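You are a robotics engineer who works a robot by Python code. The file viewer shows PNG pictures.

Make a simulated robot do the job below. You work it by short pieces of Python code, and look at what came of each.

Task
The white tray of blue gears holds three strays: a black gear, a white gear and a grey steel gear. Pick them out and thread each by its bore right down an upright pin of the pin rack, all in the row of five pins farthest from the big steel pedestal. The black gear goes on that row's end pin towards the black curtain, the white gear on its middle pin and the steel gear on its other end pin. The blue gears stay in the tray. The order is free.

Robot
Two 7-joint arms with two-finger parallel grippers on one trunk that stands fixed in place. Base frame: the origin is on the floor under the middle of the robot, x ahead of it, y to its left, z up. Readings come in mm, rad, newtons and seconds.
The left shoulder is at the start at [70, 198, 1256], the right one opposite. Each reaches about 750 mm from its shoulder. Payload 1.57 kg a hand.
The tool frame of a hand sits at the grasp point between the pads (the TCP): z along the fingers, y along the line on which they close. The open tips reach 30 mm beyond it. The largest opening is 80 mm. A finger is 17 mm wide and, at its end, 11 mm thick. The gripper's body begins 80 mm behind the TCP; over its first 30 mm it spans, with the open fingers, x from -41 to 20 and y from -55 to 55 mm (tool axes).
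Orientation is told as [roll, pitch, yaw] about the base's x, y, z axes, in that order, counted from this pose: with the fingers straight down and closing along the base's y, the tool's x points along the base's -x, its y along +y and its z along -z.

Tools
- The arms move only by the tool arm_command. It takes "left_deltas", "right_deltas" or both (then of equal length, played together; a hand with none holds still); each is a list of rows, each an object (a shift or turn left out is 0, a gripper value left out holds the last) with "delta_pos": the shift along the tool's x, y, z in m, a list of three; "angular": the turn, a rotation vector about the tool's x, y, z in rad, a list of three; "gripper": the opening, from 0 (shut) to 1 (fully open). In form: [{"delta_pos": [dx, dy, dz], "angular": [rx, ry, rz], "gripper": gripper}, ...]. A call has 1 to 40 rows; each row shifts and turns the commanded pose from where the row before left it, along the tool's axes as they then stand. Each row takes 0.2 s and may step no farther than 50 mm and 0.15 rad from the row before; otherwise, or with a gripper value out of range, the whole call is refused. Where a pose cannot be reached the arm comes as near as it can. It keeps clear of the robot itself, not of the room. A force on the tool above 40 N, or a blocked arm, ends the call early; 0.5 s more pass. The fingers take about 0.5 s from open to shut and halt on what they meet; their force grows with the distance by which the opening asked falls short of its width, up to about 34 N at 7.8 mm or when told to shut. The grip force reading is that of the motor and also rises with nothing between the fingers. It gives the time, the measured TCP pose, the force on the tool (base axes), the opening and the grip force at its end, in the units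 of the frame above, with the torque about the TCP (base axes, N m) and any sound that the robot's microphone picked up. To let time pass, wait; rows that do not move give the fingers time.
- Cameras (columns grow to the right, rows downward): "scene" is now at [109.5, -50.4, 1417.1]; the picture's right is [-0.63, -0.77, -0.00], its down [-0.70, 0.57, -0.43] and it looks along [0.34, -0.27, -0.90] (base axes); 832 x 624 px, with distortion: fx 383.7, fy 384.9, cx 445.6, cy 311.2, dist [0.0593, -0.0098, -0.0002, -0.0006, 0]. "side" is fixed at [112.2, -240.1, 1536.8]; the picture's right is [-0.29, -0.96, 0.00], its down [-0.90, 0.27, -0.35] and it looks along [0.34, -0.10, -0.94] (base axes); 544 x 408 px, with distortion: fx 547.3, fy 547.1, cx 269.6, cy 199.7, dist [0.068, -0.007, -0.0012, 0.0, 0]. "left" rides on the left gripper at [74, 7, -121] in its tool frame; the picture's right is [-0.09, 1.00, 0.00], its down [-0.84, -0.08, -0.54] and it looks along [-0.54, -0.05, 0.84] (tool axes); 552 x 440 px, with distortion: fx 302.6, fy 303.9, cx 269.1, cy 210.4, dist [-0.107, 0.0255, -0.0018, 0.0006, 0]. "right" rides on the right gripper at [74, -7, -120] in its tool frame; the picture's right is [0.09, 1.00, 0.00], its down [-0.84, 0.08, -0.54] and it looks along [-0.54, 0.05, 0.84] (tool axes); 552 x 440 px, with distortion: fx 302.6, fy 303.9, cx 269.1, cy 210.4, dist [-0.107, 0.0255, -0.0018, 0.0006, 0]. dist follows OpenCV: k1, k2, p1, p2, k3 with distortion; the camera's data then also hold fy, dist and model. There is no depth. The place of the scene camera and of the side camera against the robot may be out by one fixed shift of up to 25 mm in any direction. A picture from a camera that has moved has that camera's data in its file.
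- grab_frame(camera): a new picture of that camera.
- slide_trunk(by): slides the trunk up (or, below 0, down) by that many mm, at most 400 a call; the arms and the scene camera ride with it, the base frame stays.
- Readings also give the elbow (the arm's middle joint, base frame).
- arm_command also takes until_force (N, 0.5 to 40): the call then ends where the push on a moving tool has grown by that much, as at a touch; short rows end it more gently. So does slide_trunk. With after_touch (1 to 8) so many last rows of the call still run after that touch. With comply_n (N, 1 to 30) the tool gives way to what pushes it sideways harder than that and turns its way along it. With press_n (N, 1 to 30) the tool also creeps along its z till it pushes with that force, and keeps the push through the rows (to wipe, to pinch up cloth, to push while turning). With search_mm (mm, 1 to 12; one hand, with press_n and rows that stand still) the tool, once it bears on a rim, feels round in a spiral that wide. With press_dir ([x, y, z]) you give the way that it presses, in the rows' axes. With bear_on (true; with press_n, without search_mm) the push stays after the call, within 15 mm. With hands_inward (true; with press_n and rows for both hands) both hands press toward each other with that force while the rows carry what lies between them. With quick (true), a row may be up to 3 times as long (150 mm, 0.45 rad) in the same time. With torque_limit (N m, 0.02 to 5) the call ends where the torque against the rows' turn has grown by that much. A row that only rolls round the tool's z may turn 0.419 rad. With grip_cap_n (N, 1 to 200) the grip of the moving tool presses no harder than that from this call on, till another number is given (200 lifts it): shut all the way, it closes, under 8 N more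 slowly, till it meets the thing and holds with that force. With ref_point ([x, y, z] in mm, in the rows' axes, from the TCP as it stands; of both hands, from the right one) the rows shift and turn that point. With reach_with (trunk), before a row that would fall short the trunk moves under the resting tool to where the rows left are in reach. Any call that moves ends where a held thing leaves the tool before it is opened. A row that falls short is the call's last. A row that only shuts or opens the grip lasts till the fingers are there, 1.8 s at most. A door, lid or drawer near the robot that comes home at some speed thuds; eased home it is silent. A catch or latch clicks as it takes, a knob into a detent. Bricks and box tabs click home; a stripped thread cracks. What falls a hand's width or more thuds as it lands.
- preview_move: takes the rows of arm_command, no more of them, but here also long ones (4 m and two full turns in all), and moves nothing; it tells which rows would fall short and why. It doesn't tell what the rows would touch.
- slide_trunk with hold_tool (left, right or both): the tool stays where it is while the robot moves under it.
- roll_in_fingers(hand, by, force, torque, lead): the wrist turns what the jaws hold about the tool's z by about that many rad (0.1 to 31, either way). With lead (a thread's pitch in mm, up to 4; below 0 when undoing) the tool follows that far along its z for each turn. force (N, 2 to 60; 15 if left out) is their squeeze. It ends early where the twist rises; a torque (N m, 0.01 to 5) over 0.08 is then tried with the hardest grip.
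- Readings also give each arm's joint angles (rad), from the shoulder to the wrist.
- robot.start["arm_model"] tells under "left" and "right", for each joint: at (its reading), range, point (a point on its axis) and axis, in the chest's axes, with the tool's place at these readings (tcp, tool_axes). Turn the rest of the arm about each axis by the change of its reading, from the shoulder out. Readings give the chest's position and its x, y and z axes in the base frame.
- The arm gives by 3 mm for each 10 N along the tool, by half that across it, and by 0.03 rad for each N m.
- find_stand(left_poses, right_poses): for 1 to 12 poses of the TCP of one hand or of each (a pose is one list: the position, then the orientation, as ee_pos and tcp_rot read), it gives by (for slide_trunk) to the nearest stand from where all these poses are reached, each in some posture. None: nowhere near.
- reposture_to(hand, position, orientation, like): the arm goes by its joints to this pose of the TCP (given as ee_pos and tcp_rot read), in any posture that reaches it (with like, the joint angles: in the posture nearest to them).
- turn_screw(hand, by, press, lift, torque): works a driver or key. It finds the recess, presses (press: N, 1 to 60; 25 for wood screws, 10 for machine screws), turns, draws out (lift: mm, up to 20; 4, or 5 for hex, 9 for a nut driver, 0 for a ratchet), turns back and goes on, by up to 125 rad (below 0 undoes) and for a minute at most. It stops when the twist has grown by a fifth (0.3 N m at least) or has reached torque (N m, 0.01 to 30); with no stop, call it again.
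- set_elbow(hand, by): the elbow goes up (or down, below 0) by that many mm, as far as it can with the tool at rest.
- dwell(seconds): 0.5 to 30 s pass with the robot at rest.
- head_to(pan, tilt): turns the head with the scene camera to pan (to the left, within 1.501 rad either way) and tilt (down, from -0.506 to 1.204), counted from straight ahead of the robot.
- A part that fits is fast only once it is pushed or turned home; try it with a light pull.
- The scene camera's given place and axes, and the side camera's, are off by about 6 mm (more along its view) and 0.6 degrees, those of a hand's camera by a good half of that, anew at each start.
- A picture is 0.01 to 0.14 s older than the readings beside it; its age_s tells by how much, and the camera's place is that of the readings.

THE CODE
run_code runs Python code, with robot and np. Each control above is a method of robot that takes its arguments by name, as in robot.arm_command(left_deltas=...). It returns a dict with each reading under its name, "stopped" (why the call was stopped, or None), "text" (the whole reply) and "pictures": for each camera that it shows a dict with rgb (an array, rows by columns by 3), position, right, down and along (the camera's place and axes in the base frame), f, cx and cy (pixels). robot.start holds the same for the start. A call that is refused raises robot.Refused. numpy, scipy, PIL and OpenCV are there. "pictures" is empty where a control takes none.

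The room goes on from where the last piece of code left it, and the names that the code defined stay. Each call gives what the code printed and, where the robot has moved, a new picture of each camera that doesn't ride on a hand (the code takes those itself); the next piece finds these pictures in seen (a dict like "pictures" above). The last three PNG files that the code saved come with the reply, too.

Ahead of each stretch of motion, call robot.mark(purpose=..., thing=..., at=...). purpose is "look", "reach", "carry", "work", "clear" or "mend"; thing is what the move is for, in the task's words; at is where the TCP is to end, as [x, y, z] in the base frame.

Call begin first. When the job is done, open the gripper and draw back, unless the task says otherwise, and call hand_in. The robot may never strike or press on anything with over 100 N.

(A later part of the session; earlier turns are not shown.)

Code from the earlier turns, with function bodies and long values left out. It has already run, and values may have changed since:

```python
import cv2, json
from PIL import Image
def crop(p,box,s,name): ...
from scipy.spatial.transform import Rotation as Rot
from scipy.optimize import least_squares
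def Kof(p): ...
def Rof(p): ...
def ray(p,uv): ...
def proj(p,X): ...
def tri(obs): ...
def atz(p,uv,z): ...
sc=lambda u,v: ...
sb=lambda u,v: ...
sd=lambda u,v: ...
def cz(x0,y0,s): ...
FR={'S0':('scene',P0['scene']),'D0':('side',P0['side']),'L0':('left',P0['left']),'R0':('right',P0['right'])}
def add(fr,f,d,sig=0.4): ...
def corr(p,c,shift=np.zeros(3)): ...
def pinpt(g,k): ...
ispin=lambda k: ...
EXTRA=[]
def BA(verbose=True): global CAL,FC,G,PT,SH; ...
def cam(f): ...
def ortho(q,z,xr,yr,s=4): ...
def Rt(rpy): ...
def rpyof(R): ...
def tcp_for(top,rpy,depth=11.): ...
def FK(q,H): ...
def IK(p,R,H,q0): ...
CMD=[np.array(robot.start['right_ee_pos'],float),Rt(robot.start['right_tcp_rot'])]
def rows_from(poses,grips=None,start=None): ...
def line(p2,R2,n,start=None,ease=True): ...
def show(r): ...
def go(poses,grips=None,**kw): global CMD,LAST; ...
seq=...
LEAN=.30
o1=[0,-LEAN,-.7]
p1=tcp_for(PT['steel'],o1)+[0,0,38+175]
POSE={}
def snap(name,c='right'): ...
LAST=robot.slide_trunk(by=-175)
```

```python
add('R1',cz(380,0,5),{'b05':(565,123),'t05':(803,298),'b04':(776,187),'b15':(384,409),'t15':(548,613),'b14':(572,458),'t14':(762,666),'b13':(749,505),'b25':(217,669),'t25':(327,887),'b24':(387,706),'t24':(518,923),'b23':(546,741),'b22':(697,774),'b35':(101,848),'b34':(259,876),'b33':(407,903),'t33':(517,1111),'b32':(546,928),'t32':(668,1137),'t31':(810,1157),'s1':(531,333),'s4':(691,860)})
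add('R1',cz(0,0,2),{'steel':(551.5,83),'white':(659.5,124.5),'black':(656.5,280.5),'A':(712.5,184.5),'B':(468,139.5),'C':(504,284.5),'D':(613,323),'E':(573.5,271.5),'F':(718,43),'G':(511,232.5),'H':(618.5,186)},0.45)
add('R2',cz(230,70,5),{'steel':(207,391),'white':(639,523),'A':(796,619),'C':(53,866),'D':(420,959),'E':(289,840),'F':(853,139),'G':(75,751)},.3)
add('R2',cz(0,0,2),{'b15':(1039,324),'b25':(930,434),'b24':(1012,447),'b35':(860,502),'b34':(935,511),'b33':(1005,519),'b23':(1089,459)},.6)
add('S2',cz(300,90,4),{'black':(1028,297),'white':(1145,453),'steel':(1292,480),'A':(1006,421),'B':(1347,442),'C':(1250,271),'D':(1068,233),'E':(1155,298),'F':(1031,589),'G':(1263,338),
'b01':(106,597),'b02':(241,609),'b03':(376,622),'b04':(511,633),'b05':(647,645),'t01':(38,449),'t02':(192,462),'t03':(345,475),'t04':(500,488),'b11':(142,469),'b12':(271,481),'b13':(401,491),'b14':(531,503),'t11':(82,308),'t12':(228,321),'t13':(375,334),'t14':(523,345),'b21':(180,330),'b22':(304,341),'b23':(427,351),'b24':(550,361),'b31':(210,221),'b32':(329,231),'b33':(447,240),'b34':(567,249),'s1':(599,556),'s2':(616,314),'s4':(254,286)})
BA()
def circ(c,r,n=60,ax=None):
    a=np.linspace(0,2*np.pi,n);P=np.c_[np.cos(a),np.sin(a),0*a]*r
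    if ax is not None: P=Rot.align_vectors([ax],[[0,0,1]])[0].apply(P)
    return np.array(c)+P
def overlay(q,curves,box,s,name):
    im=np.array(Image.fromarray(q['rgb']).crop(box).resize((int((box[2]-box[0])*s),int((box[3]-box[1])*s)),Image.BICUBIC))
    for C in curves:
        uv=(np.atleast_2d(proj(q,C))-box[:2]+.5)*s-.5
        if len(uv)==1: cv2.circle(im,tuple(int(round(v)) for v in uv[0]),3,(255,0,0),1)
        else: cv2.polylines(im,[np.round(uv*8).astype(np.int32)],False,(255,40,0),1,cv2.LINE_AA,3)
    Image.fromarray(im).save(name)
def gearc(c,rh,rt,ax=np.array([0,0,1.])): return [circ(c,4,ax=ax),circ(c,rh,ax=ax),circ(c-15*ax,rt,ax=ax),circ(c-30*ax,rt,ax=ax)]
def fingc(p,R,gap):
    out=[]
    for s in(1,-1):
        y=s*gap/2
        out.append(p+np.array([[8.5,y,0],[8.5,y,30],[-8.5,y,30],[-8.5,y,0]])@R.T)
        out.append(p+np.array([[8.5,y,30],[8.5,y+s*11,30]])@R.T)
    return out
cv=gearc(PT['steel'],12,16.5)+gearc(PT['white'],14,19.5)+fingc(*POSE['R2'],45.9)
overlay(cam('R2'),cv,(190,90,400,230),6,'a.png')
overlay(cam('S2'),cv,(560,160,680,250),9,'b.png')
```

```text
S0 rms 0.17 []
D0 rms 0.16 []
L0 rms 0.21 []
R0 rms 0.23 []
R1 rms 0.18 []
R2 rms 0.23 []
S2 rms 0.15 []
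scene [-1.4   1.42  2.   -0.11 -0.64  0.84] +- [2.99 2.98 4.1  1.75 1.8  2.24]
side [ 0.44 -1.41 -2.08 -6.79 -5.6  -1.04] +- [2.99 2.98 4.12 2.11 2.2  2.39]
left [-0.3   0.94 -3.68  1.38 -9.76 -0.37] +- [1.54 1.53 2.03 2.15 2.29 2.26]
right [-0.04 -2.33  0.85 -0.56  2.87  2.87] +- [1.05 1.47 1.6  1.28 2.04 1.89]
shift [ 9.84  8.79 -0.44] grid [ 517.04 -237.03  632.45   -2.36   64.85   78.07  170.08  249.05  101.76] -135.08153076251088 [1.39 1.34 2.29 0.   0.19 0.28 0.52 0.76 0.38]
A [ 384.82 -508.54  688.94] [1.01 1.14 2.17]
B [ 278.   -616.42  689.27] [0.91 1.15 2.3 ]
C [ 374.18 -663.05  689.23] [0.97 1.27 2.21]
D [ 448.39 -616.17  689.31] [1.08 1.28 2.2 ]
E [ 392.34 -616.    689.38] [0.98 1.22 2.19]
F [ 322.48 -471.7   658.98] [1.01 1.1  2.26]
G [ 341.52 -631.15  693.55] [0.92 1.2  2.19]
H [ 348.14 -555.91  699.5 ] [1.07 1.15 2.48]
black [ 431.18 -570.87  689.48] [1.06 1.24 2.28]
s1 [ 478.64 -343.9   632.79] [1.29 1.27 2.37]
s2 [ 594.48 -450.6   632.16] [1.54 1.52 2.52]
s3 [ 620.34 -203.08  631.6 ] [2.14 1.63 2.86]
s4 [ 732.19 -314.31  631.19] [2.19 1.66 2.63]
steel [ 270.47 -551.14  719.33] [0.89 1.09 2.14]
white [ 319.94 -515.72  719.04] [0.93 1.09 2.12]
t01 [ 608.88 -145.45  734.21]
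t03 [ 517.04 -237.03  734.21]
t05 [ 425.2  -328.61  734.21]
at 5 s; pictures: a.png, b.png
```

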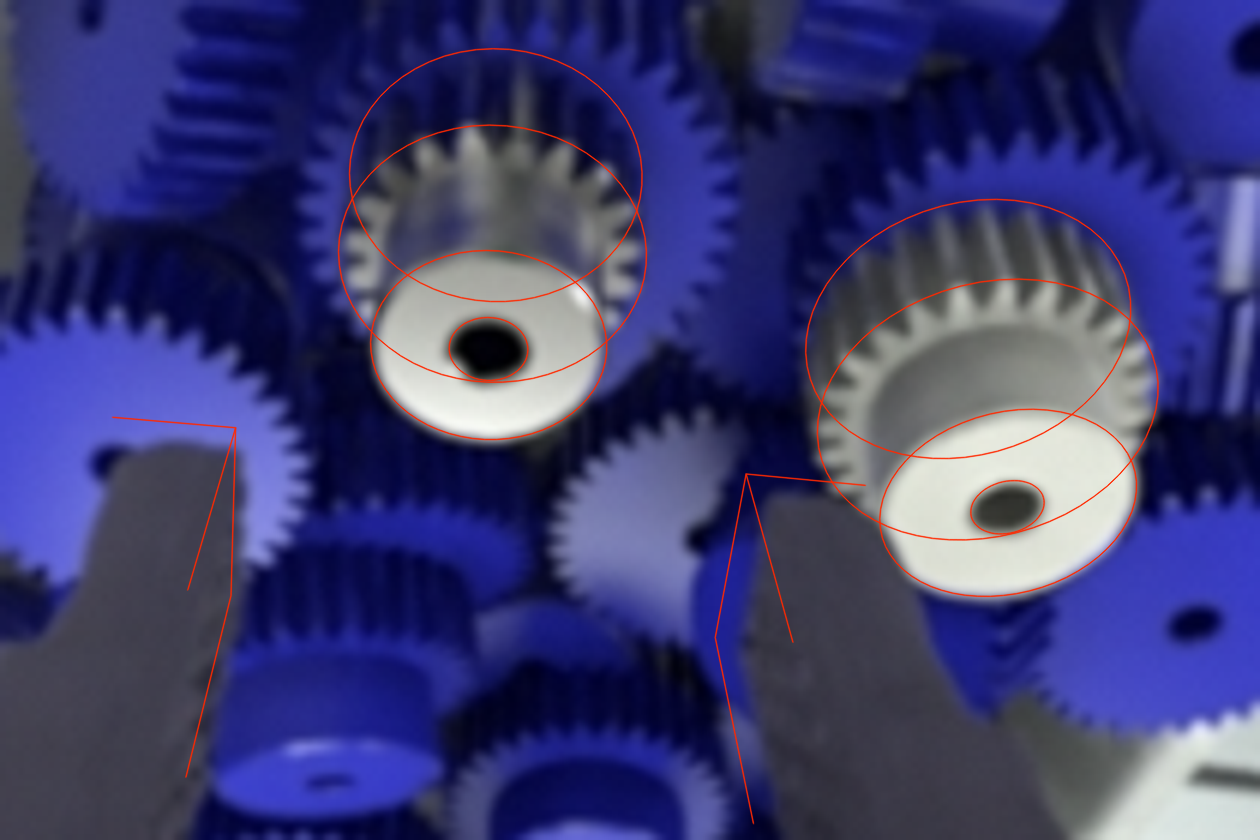

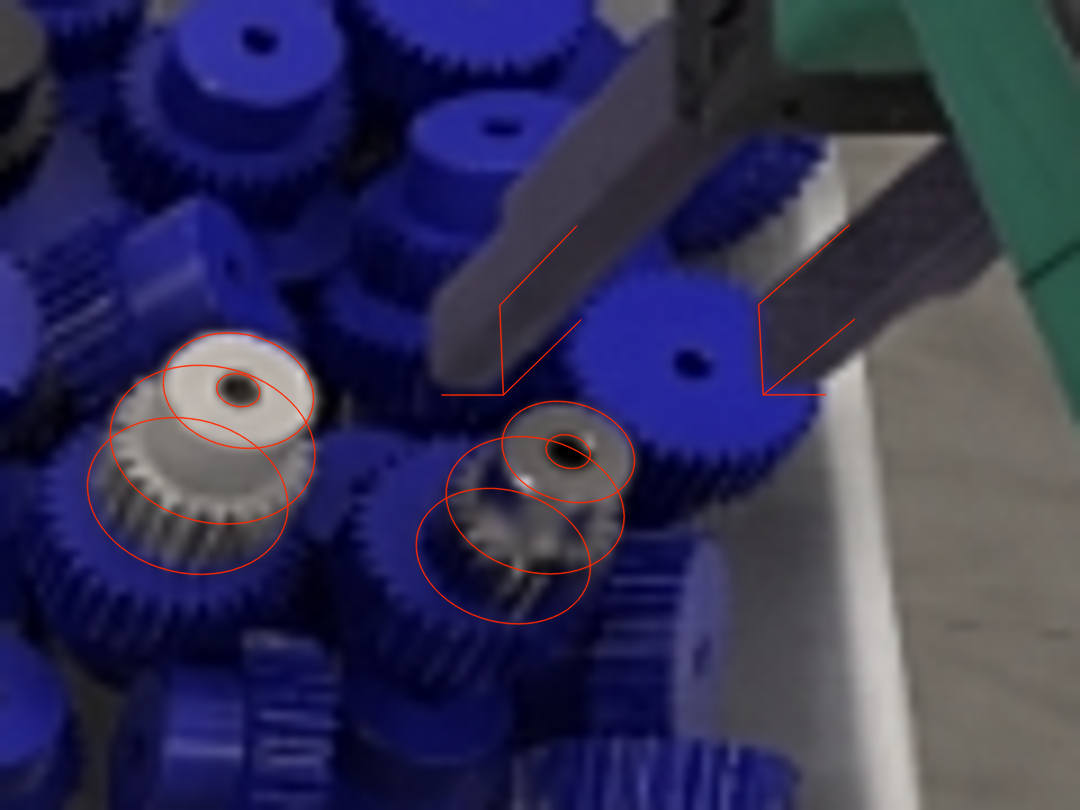

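```python
f_=cz(190,90,6)
FT=[(np.array([8.5,0,30.]),np.array(f_((240+768)/2,(445+492)/2))),(np.array([-8.5,0,30.]),np.array(f_((243+745)/2,(608+650)/2)))]
def fcon(cal,g,pt):
    q=corr(FR['R2'][1],cal['right']);p,R=POSE['R2']
    return np.concatenate([(proj(q,p+R@a)-uv)/np.array([.7,1.3]) for a,uv in FT])
EXTRA[:]=[fcon]
BA()
cv=gearc(PT['steel'],12,16.5)+gearc(PT['white'],14,19.5)+fingc(*POSE['R2'],47)
overlay(cam('R2'),cv,(190,90,400,230),6,'a.png')
overlay(cam('S2'),cv,(560,160,680,250),9,'b.png')
```

```text
S0 rms 0.17 []
D0 rms 0.16 []
L0 rms 0.21 []
R0 rms 0.24 []
R1 rms 0.18 []
R2 rms 0.23 []
S2 rms 0.15 []
scene [-1.47  1.6   2.18  0.06 -0.73  0.69] +- [2.99 2.99 4.1  1.75 1.79 2.18]
side [ 0.65 -1.47 -2.1  -6.62 -5.59 -1.22] +- [2.99 2.99 4.12 2.11 2.19 2.34]
left [-0.99 -0.17 -2.51  0.79 -9.52 -0.85] +- [1.48 1.26 1.73 2.1  2.27 2.21]
right [-1.73 -3.79  2.16 -0.73  2.86  2.72] +- [0.45 0.56 1.34 1.26 2.02 1.84]
shift [ 9.11  7.83 -1.46] grid [ 516.75 -238.17  630.12   -2.36   64.95   78.16  170.29  249.36  101.92] -135.09407596328631 [1.37 1.16 1.46 0.   0.19 0.28 0.51 0.74 0.37]
A [ 384.29 -510.04  686.7 ] [0.94 0.74 1.29]
B [ 277.31 -618.    687.13] [0.78 0.72 1.43]
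C [ 373.55 -664.7   687.06] [0.88 0.88 1.31]
D [ 447.88 -617.8   687.1 ] [1.03 0.91 1.33]
E [ 391.77 -617.62  687.18] [0.91 0.82 1.3 ]
F [ 321.85 -473.13  656.71] [0.92 0.71 1.4 ]
G [ 340.88 -632.78  691.37] [0.82 0.78 1.27]
H [ 347.55 -557.47  697.3 ] [1.   0.75 1.71]
black [ 430.68 -572.45  687.25] [1.01 0.87 1.45]
s1 [ 478.26 -345.19  630.46] [1.26 1.03 1.59]
s2 [ 594.22 -452.06  629.8 ] [1.53 1.28 1.78]
s3 [ 620.2  -204.18  629.24] [2.13 1.5  2.25]
s4 [ 732.14 -315.58  628.89] [2.19 1.5  1.97]
steel [ 269.78 -552.71  717.12] [0.76 0.62 1.21]
white [ 319.34 -517.23  716.83] [0.83 0.65 1.21]
t01 [ 608.74 -146.48  732.03]
t03 [ 516.75 -238.17  732.03]
t05 [ 424.75 -329.87  732.03]
at 5 s; pictures: a.png, b.png
```

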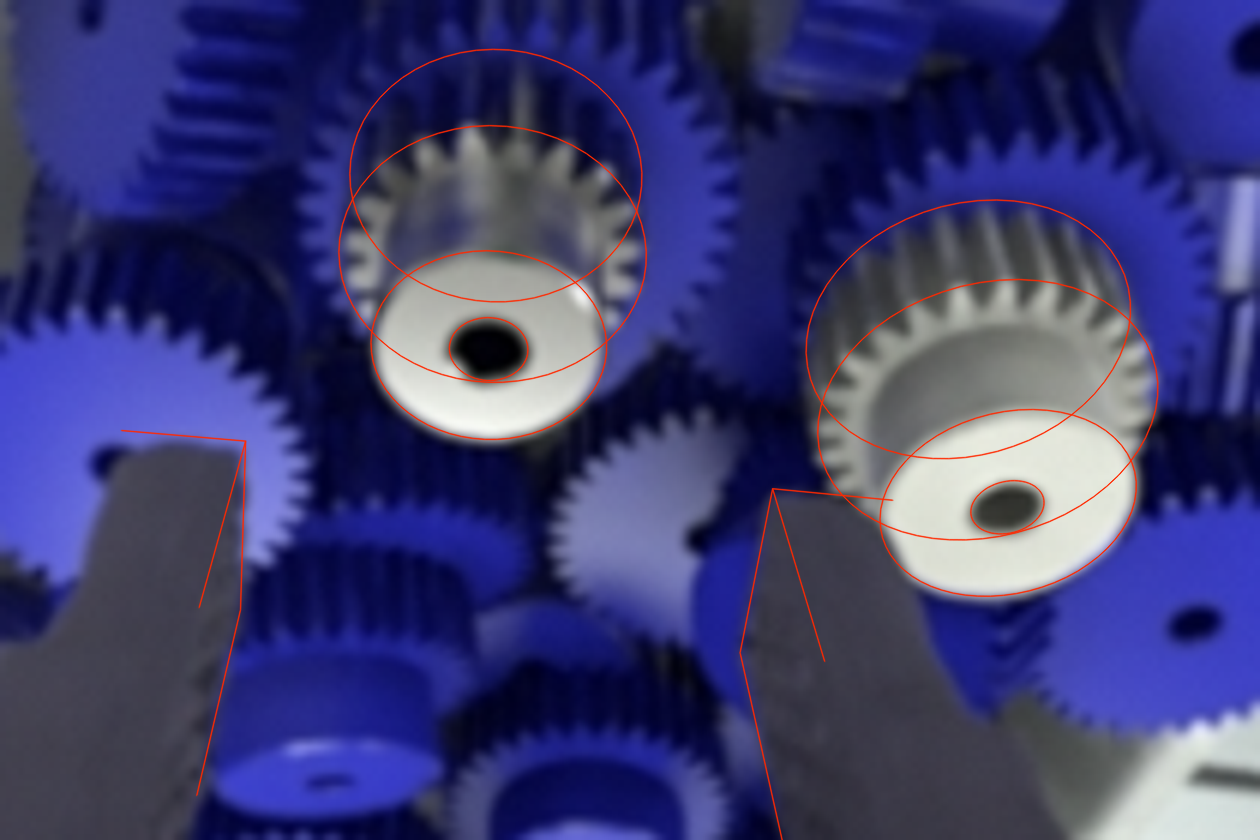

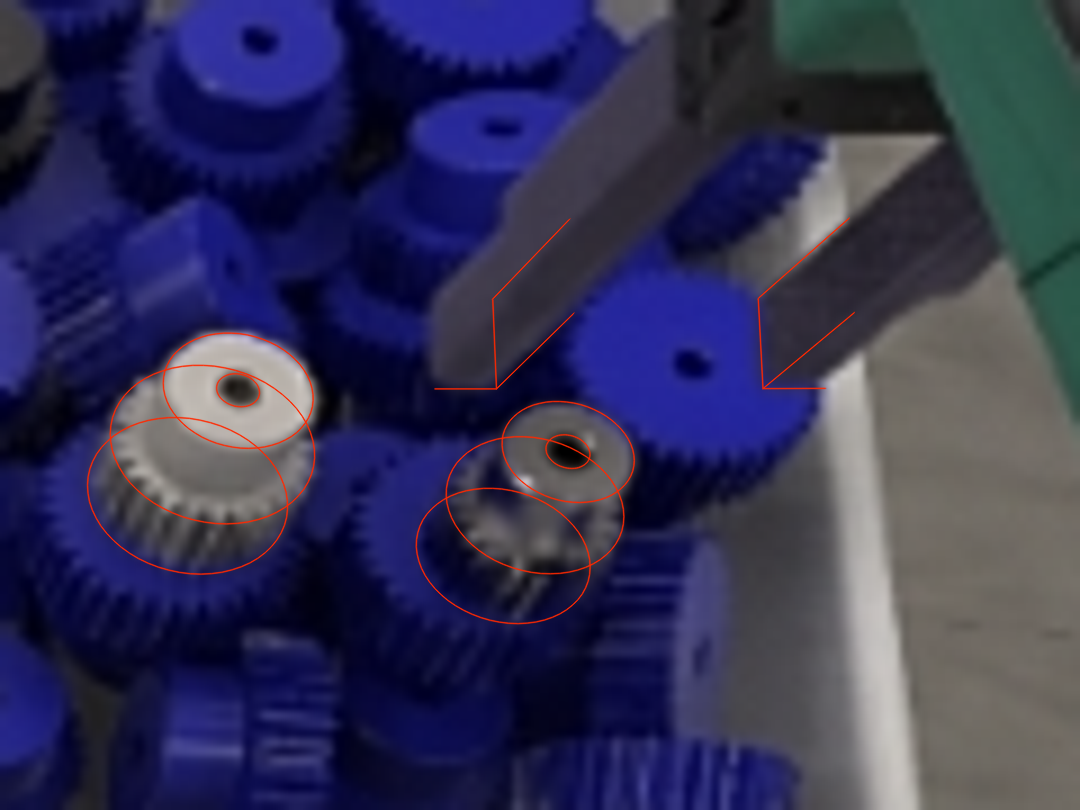

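```python
def grasp_tcp(top,rpy,depth=11.):
    return tcp_for(top,rpy,depth)+1.5*np.array([np.cos(rpy[2]),np.sin(rpy[2]),0])
CMD[0]=np.array([264.1,-545.3,774.5])
pg=grasp_tcp(PT['steel'],o1)
robot.mark(purpose='reach',thing='grey steel gear',at=[float(v) for v in pg])
go(line(pg,Rt(o1),5))
snap('R3');snap('S3','scene')
cv=gearc(PT['steel'],12,16.5)+gearc(PT['white'],14,19.5)+fingc(*POSE['R3'],47)
overlay(cam('R3'),cv,(190,110,400,250),6,'a.png')
overlay(cam('S3'),cv,(560,160,680,250),9,'b.png')
```

```text
cmd [ 264.15 -547.96  734.78] [0.0, -0.3, -0.7]
t 6.9 stopped None pos [264.2, -547.3, 734.1] rot [0.004, -0.3, -0.7] F [0.4, -0.2, 0.7] T [0.0, 0.03, -0.03] gap 45.9 grip 0.1 q [-0.546, 0.499, 0.744, 1.988, 0.635, -1.496, 0.326] chest [-0.1, -0.9, 1081.0]
at 7 s; pictures: scene, side, a.png, b.png
```

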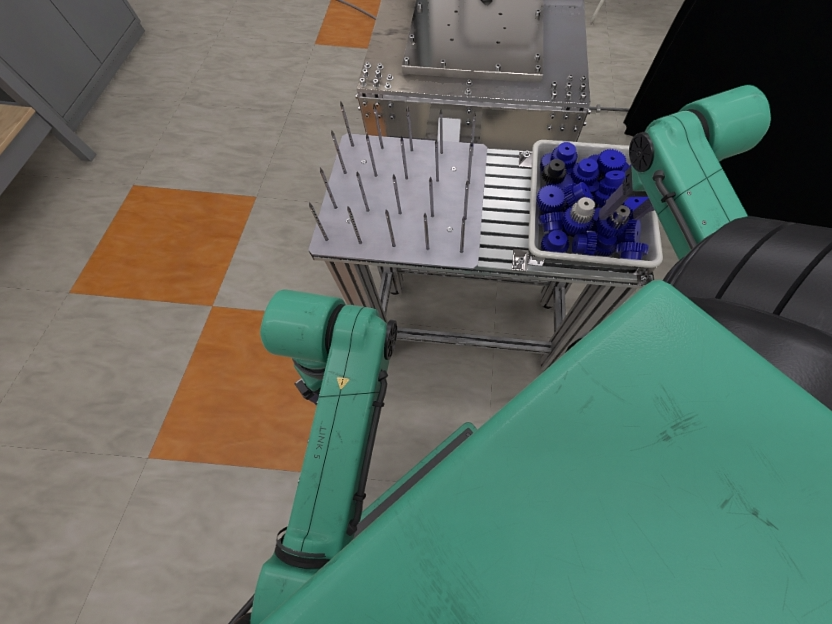

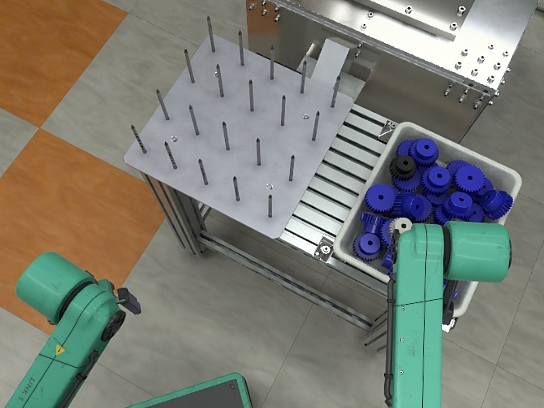

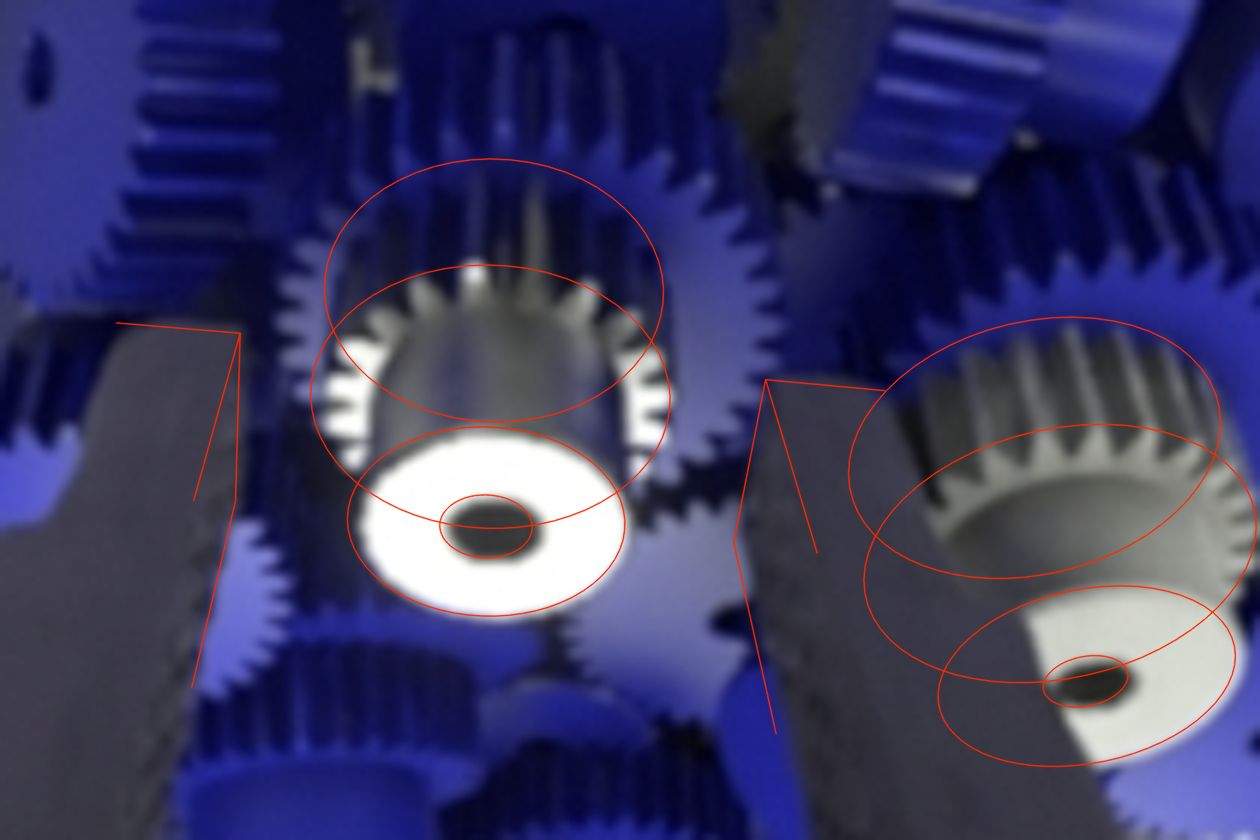

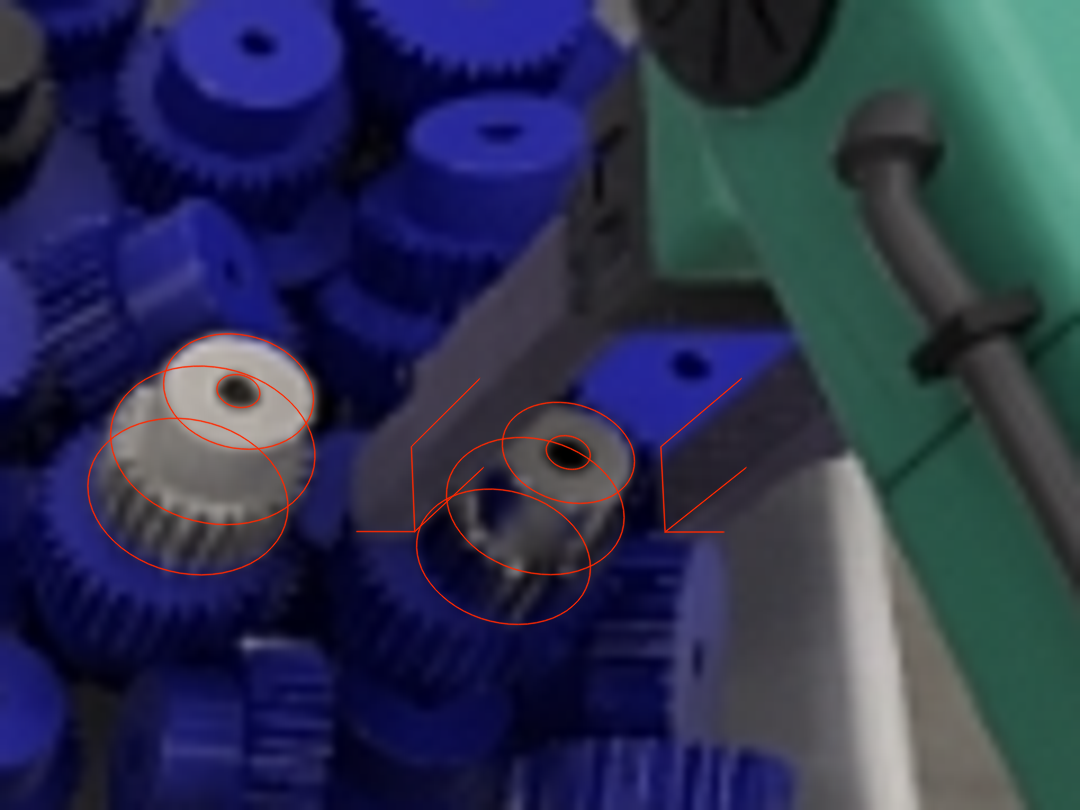

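```python
add('R3',cz(190,110,6),{'steel':(495,530),'white':(1095,684)},.3)
r=go([tuple(CMD)]*2,[0,0],grip_cap_n=30)
snap('R4')
cv=gearc(PT['steel'],12,16.5)+fingc(*POSE['R4'],24)
overlay(cam('R4'),cv,(190,110,400,250),6,'a.png')
```

```text
cmd [ 264.15 -547.96  734.78] [0.0, -0.3, -0.7]
t 8.0 stopped None pos [263.2, -546.5, 736.2] rot [0.004, -0.3, -0.7] F [0.0, 0.2, 4.7] T [0.0, 0.03, 0.02] gap 23.4 grip 31.5 q [-0.545, 0.501, 0.747, 1.988, 0.639, -1.497, 0.326] chest [0.4, -0.8, 1080.9]
at 8 s; pictures: scene, side, a.png
```

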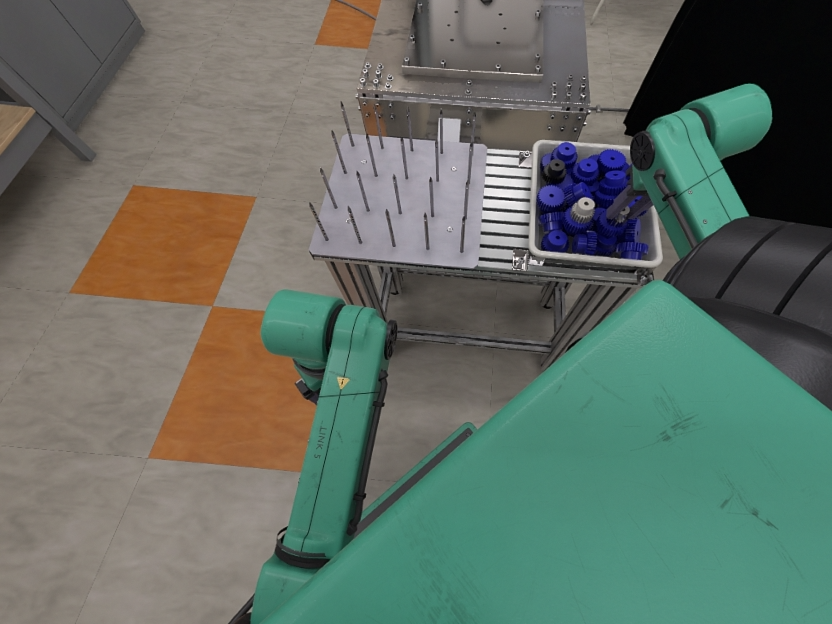

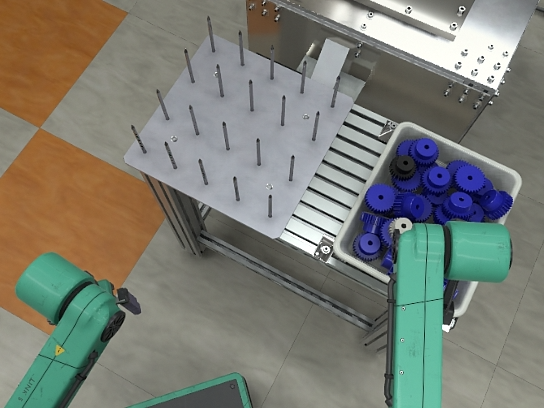

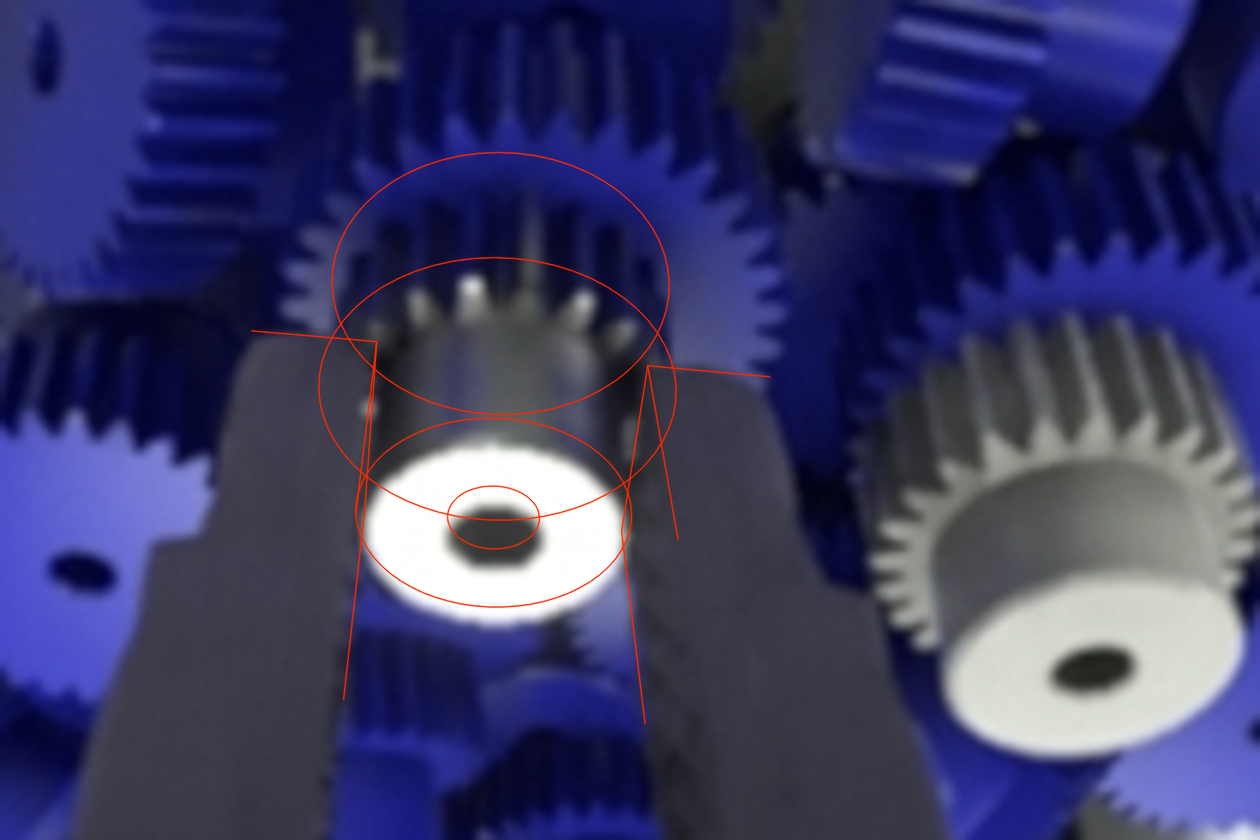

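```python
from scipy.ndimage import map_coordinates, gaussian_filter
def edgepts(q,c,r,ax=None,w=4.,n=72,sign=-1,gamma=1.0):
    g=(q['rgb'][...,:2].astype(float).mean(-1)/255)**gamma
    uv=proj(q,circ(c,r,n+1,ax))[:-1];c0=proj(q,c);out=[];st=[]
    for p in uv:
        d=(p-c0)/np.linalg.norm(p-c0);t=np.arange(-w,w+.01,.1)
        v=map_coordinates(g,[p[1]+t*d[1],p[0]+t*d[0]],order=3);dv=gaussian_filter(np.gradient(v),4)*sign
        i=np.argmax(dv)
        if 2<i<len(t)-3: out.append(p+t[i]*d);st.append(dv[i])
    return np.array(out),np.array(st)
def fitcirc(q,sets,c0,fixax=None):
    def un(x): 
        ax=np.array([x[3],x[4],1.]) if fixax is None else np.array(fixax,float);return x[:3],ax/np.linalg.norm(ax)
    rays=[(np.array([ray(q,u)[1] for u in uv]),r,h) for uv,r,h in sets];o=np.array(q['position'])
    def f(x):
        c,ax=un(x);rr=[]
        for d,r,h in rays:
            cc=c-h*ax;t=((cc-o)@ax)/(d@ax);rr.append(np.linalg.norm(o+d*t[:,None]-cc,axis=1)-r)
        return np.r_[np.concatenate(rr),1e-3*x[3:]]
    s=least_squares(f,np.r_[c0,0,0],loss='soft_l1',f_scale=.1);return (*un(s.x),np.std(s.fun))
for fr,uv in (('R3',(495,530)),('R4',(494,538))):
    q=cam(fr);c=atz(q,cz(190,110,6)(*uv),717)
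    e1,_=edgepts(q,c,11.7,w=3);e2,_=edgepts(q,c,4,w=3,sign=1)
    print(fr,cv2.fitEllipse(e1.astype('f4')),cv2.fitEllipse(e2.astype('f4')))
    c,ax,s=fitcirc(q,[(e1,11.7,0)],c);print(c,np.round(ax,3).tolist(),s)
crop(FR['R3'][1],(235,130,315,220),10,'a.png');crop(FR['R4'][1],(235,130,315,220),10,'b.png');crop(seen['scene'],(580,170,660,250),12,'c.png')
```

```text
R3 ((271.9944763183594, 197.4282684326172), (30.34403419494629, 44.399593353271484), 90.69034576416016) ((272.0364074707031, 198.00808715820312), (10.446510314941406, 15.826530456542969), 90.92250061035156)
[ 272.02 -553.36  715.73] [0.003, 0.013, 1.0] 0.08526327879463776
R4 ((272.0046081542969, 198.6432342529297), (29.529829025268555, 43.487003326416016), 91.6807861328125) ((272.0355529785156, 199.16468811035156), (10.271772384643555, 15.54859447479248), 91.64924621582031)
[ 273.86 -555.43  715.2 ] [-0.005, 0.004, 1.0] 0.0985681334022475
at 8 s; pictures: a.png, b.png, c.png
```

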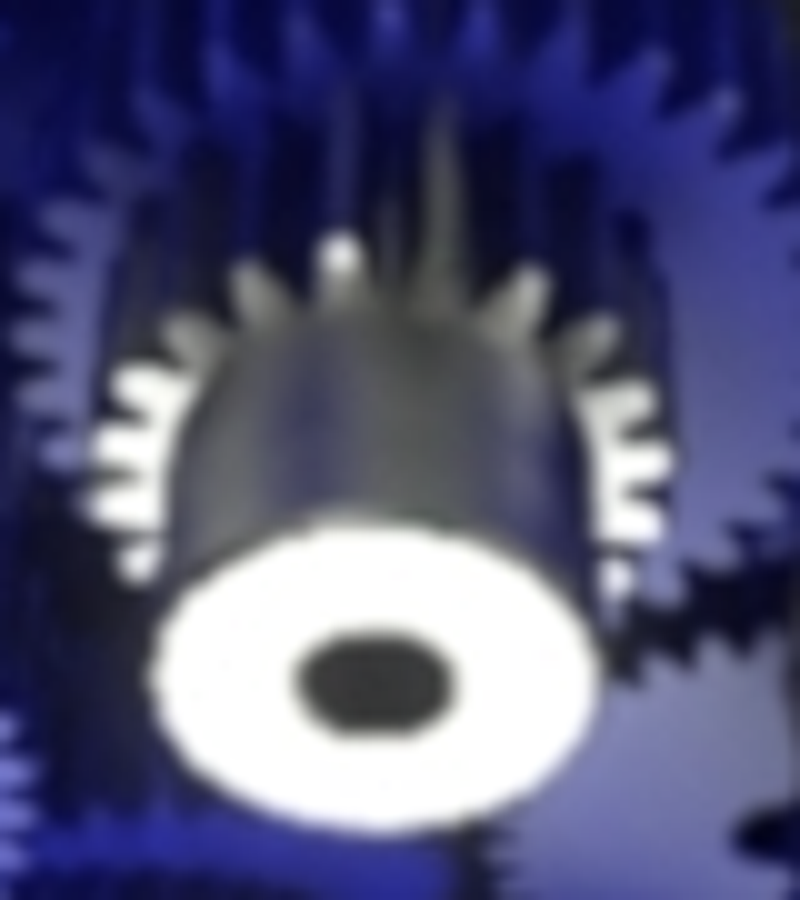

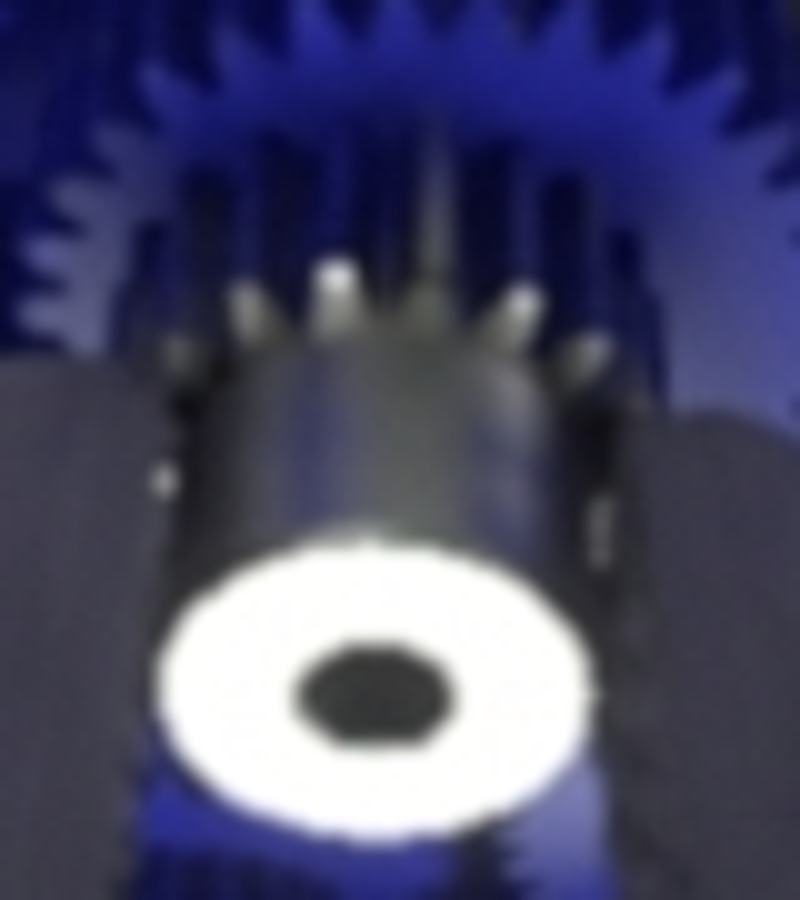

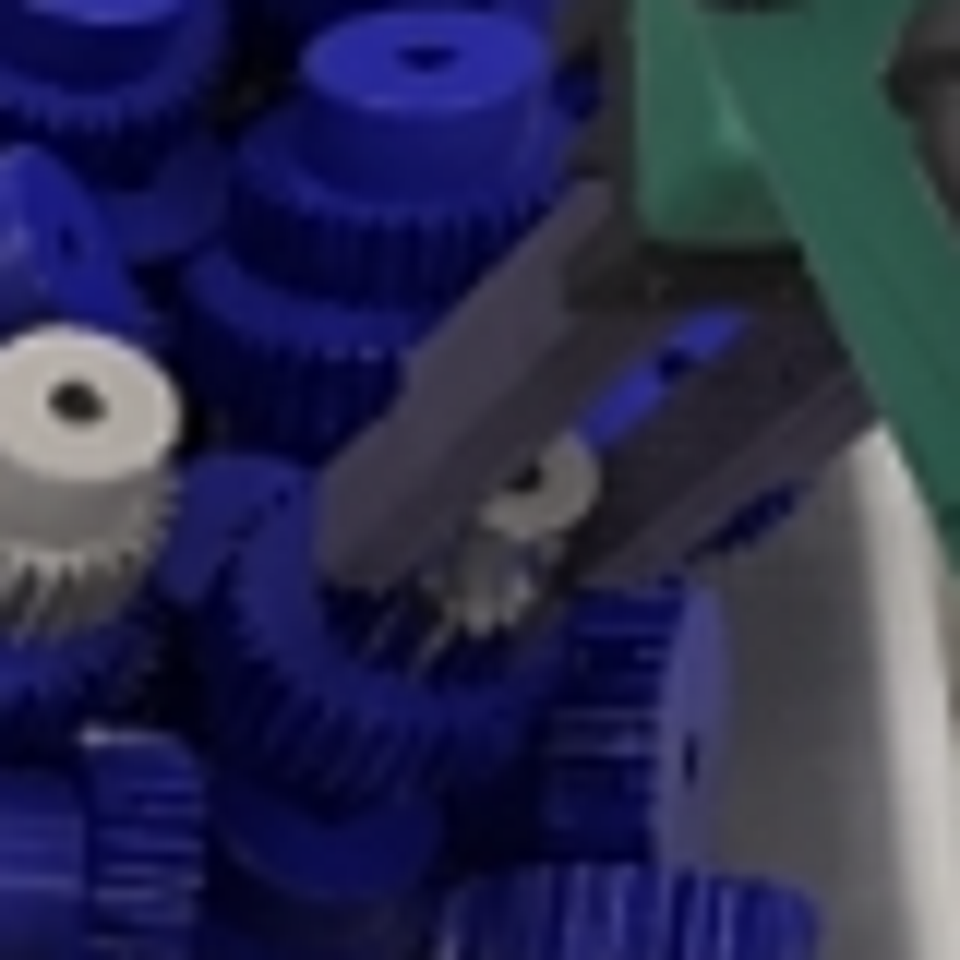

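```python
oP=[0,-LEAN,0.]
robot.mark(purpose='carry',thing='grey steel gear',at=[float(v) for v in grasp_tcp(pinpt(G,'b01')+[0,0,30],oP)])
r=go(line(CMD[0]+[0,0,45],CMD[1],4))
snap('R5');snap('S5','scene')
q=cam('R5');p,R=POSE['R5']
c=p+R@(POSE['R4'][1].T@(np.array([273.86,-555.43,715.2])-POSE['R4'][0]))
e1,_=edgepts(q,c,11.7,w=3);e2,_=edgepts(q,c,4,w=3,sign=1)
print(cv2.fitEllipse(e1.astype('f4')),cv2.fitEllipse(e2.astype('f4')))
c2,ax,s=fitcirc(q,[(e1,11.7,0)],c);print(c,c2,np.round(ax,3).tolist(),s,R.T@(c2-p))
crop(q,(235,130,315,220),10,'a.png');crop(q,(0,0,552,440),2,'b.png');crop(FR['S5'][1],(580,150,680,240),10,'c.png')
```

```text
cmd [ 264.15 -547.96  779.78] [0.0, -0.3, -0.7]
t 9.2 stopped None pos [263.1, -546.2, 779.7] rot [0.002, -0.297, -0.699] F [0.3, -0.2, -1.6] T [0.03, 0.0, 0.05] gap 23.4 grip 31.1 q [-0.532, 0.545, 0.833, 2.075, 0.7, -1.642, 0.347] chest [1.2, -3.1, 1080.4]
((271.0442199707031, 201.6416473388672), (40.91980743408203, 49.508609771728516), 40.540260314941406) ((270.21942138671875, 202.2628631591797), (15.19178581237793, 21.365121841430664), 49.083011627197266)
[ 273.69 -555.12  758.66] [ 267.64 -551.68  769.21] [-0.126, 0.483, 0.867] 0.2679036433592392 [-3.63 -1.3  12.08]
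at 9 s; pictures: scene, side, a.png, b.png, c.png
```

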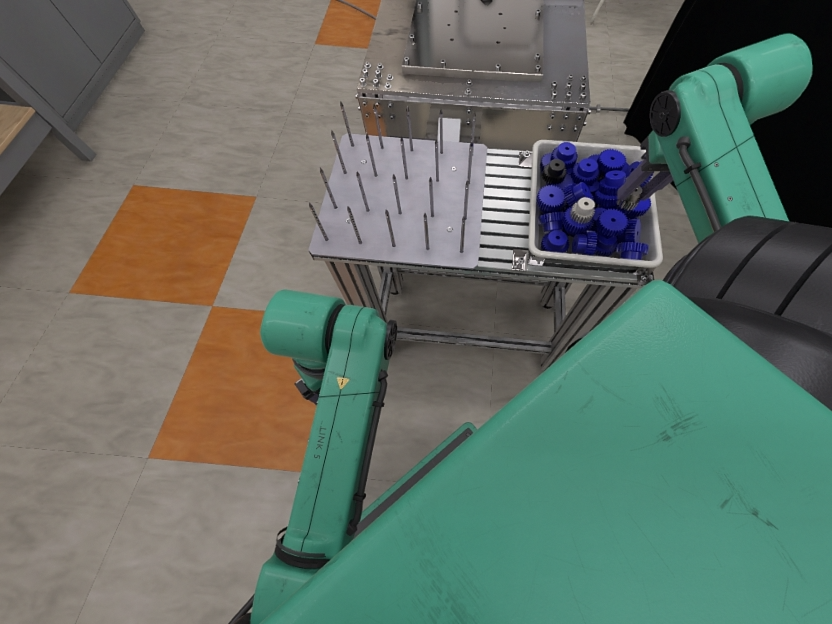

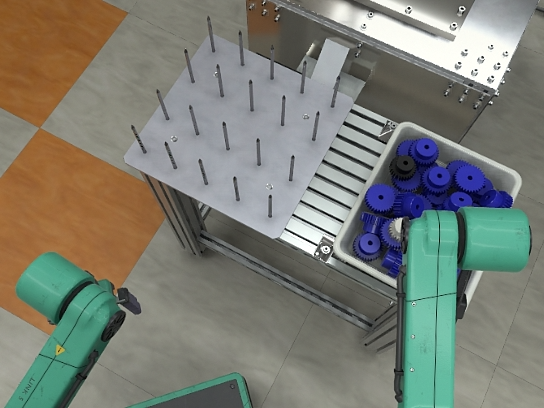

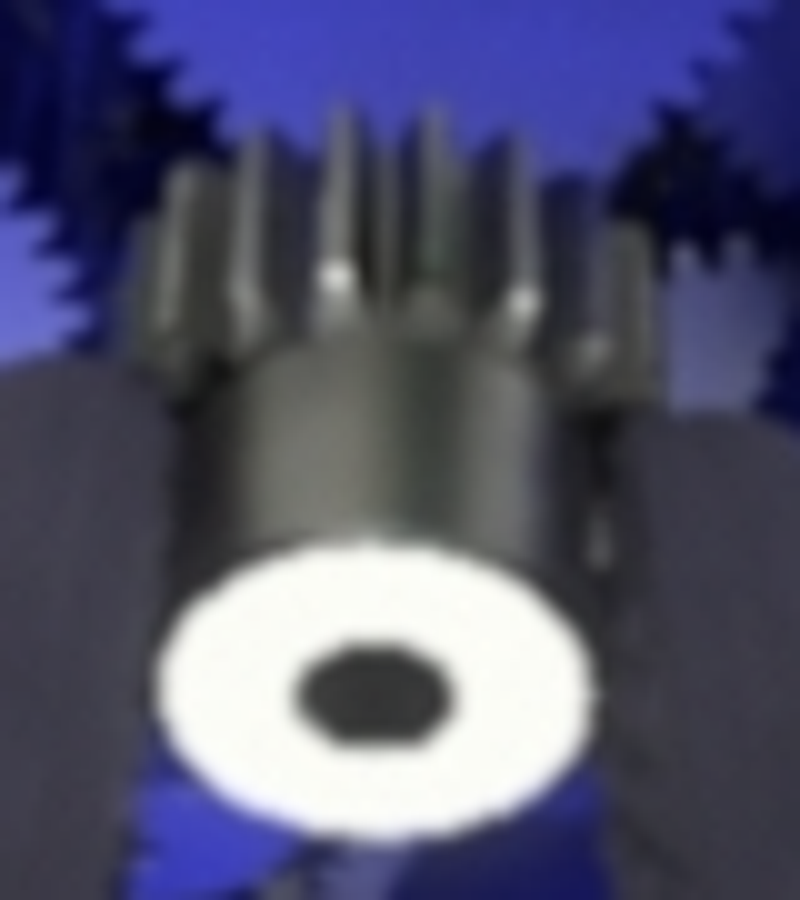

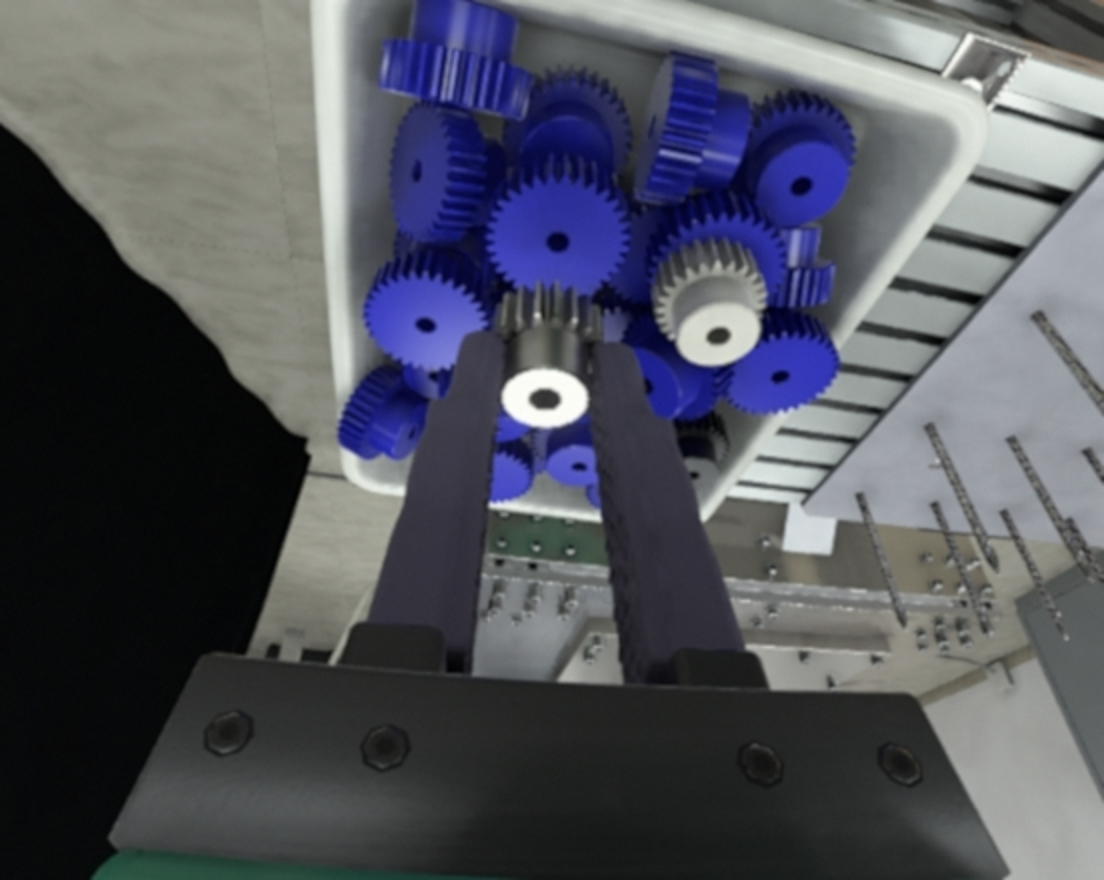

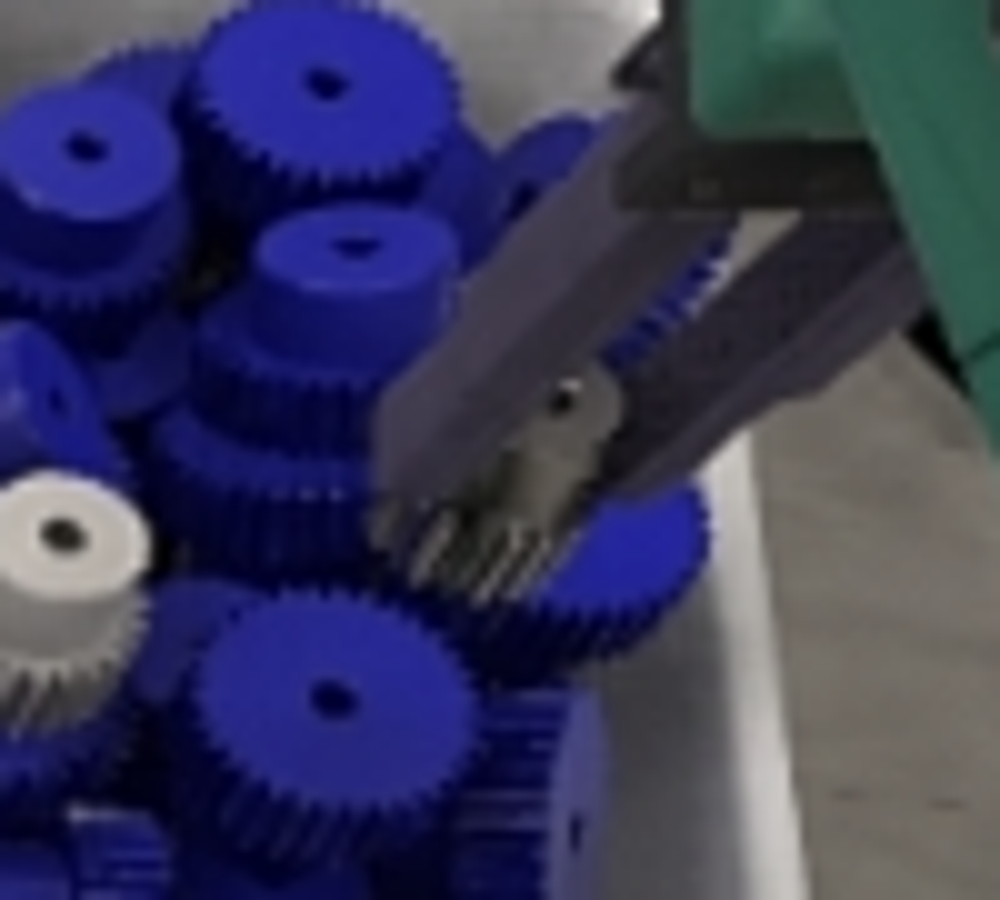

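```python
r=robot.grab_frame(camera='right');print(r.keys(),r['text'])
POSE['R0']=(np.array(robot.start['right_ee_pos']),Rt(robot.start['right_tcp_rot']))
for f in('R0','R1','R2','R3','R4','R5'):
    p,R=POSE[f];q=FR[f][1];print(f,R.T@(q['position']-p),(Rof(q)@R).round(4).tolist(),q['position'])
print(r['pictures']['right']['position'])
```

```text
dict_keys(['stopped', 'text', 'taken', 'pictures']) taken
R0 [  73.64   -8.04 -121.08] [[0.0921, 0.9957, 0.0023], [-0.8359, 0.0786, -0.5432], [-0.541, 0.0482, 0.8396]] [ 134.4 -618.9 1046.7]
R1 [  74.58   -7.59 -121.9 ] [[0.0911, 0.9958, -0.0009], [-0.8362, 0.076, -0.5432], [-0.5408, 0.0502, 0.8396]] [ 176.1 -483.  1043.2]
R2 [  73.83   -6.31 -121.15] [[0.0947, 0.9955, 0.0016], [-0.8364, 0.0805, -0.5422], [-0.5399, 0.05, 0.8402]] [ 178. -482.  869.]
R3 [  74.63   -6.31 -121.19] [[0.093, 0.9957, 0.0001], [-0.8373, 0.0783, -0.5411], [-0.5388, 0.0503, 0.841]] [ 177.9 -483.5  827.8]
R4 [  74.03   -6.97 -119.96] [[0.0933, 0.9956, 0.0001], [-0.8364, 0.0784, -0.5424], [-0.54, 0.0505, 0.8401]] [ 177.2 -483.8  828.9]
R5 [  72.73   -7.81 -122.25] [[0.0915, 0.9958, -0.0024], [-0.8369, 0.0756, -0.542], [-0.5396, 0.0516, 0.8404]] [ 177.3 -484.6  875.3]
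[ 177.3 -484.6  875.3]
at 9 s; pictures: none, as the robot has not moved
```

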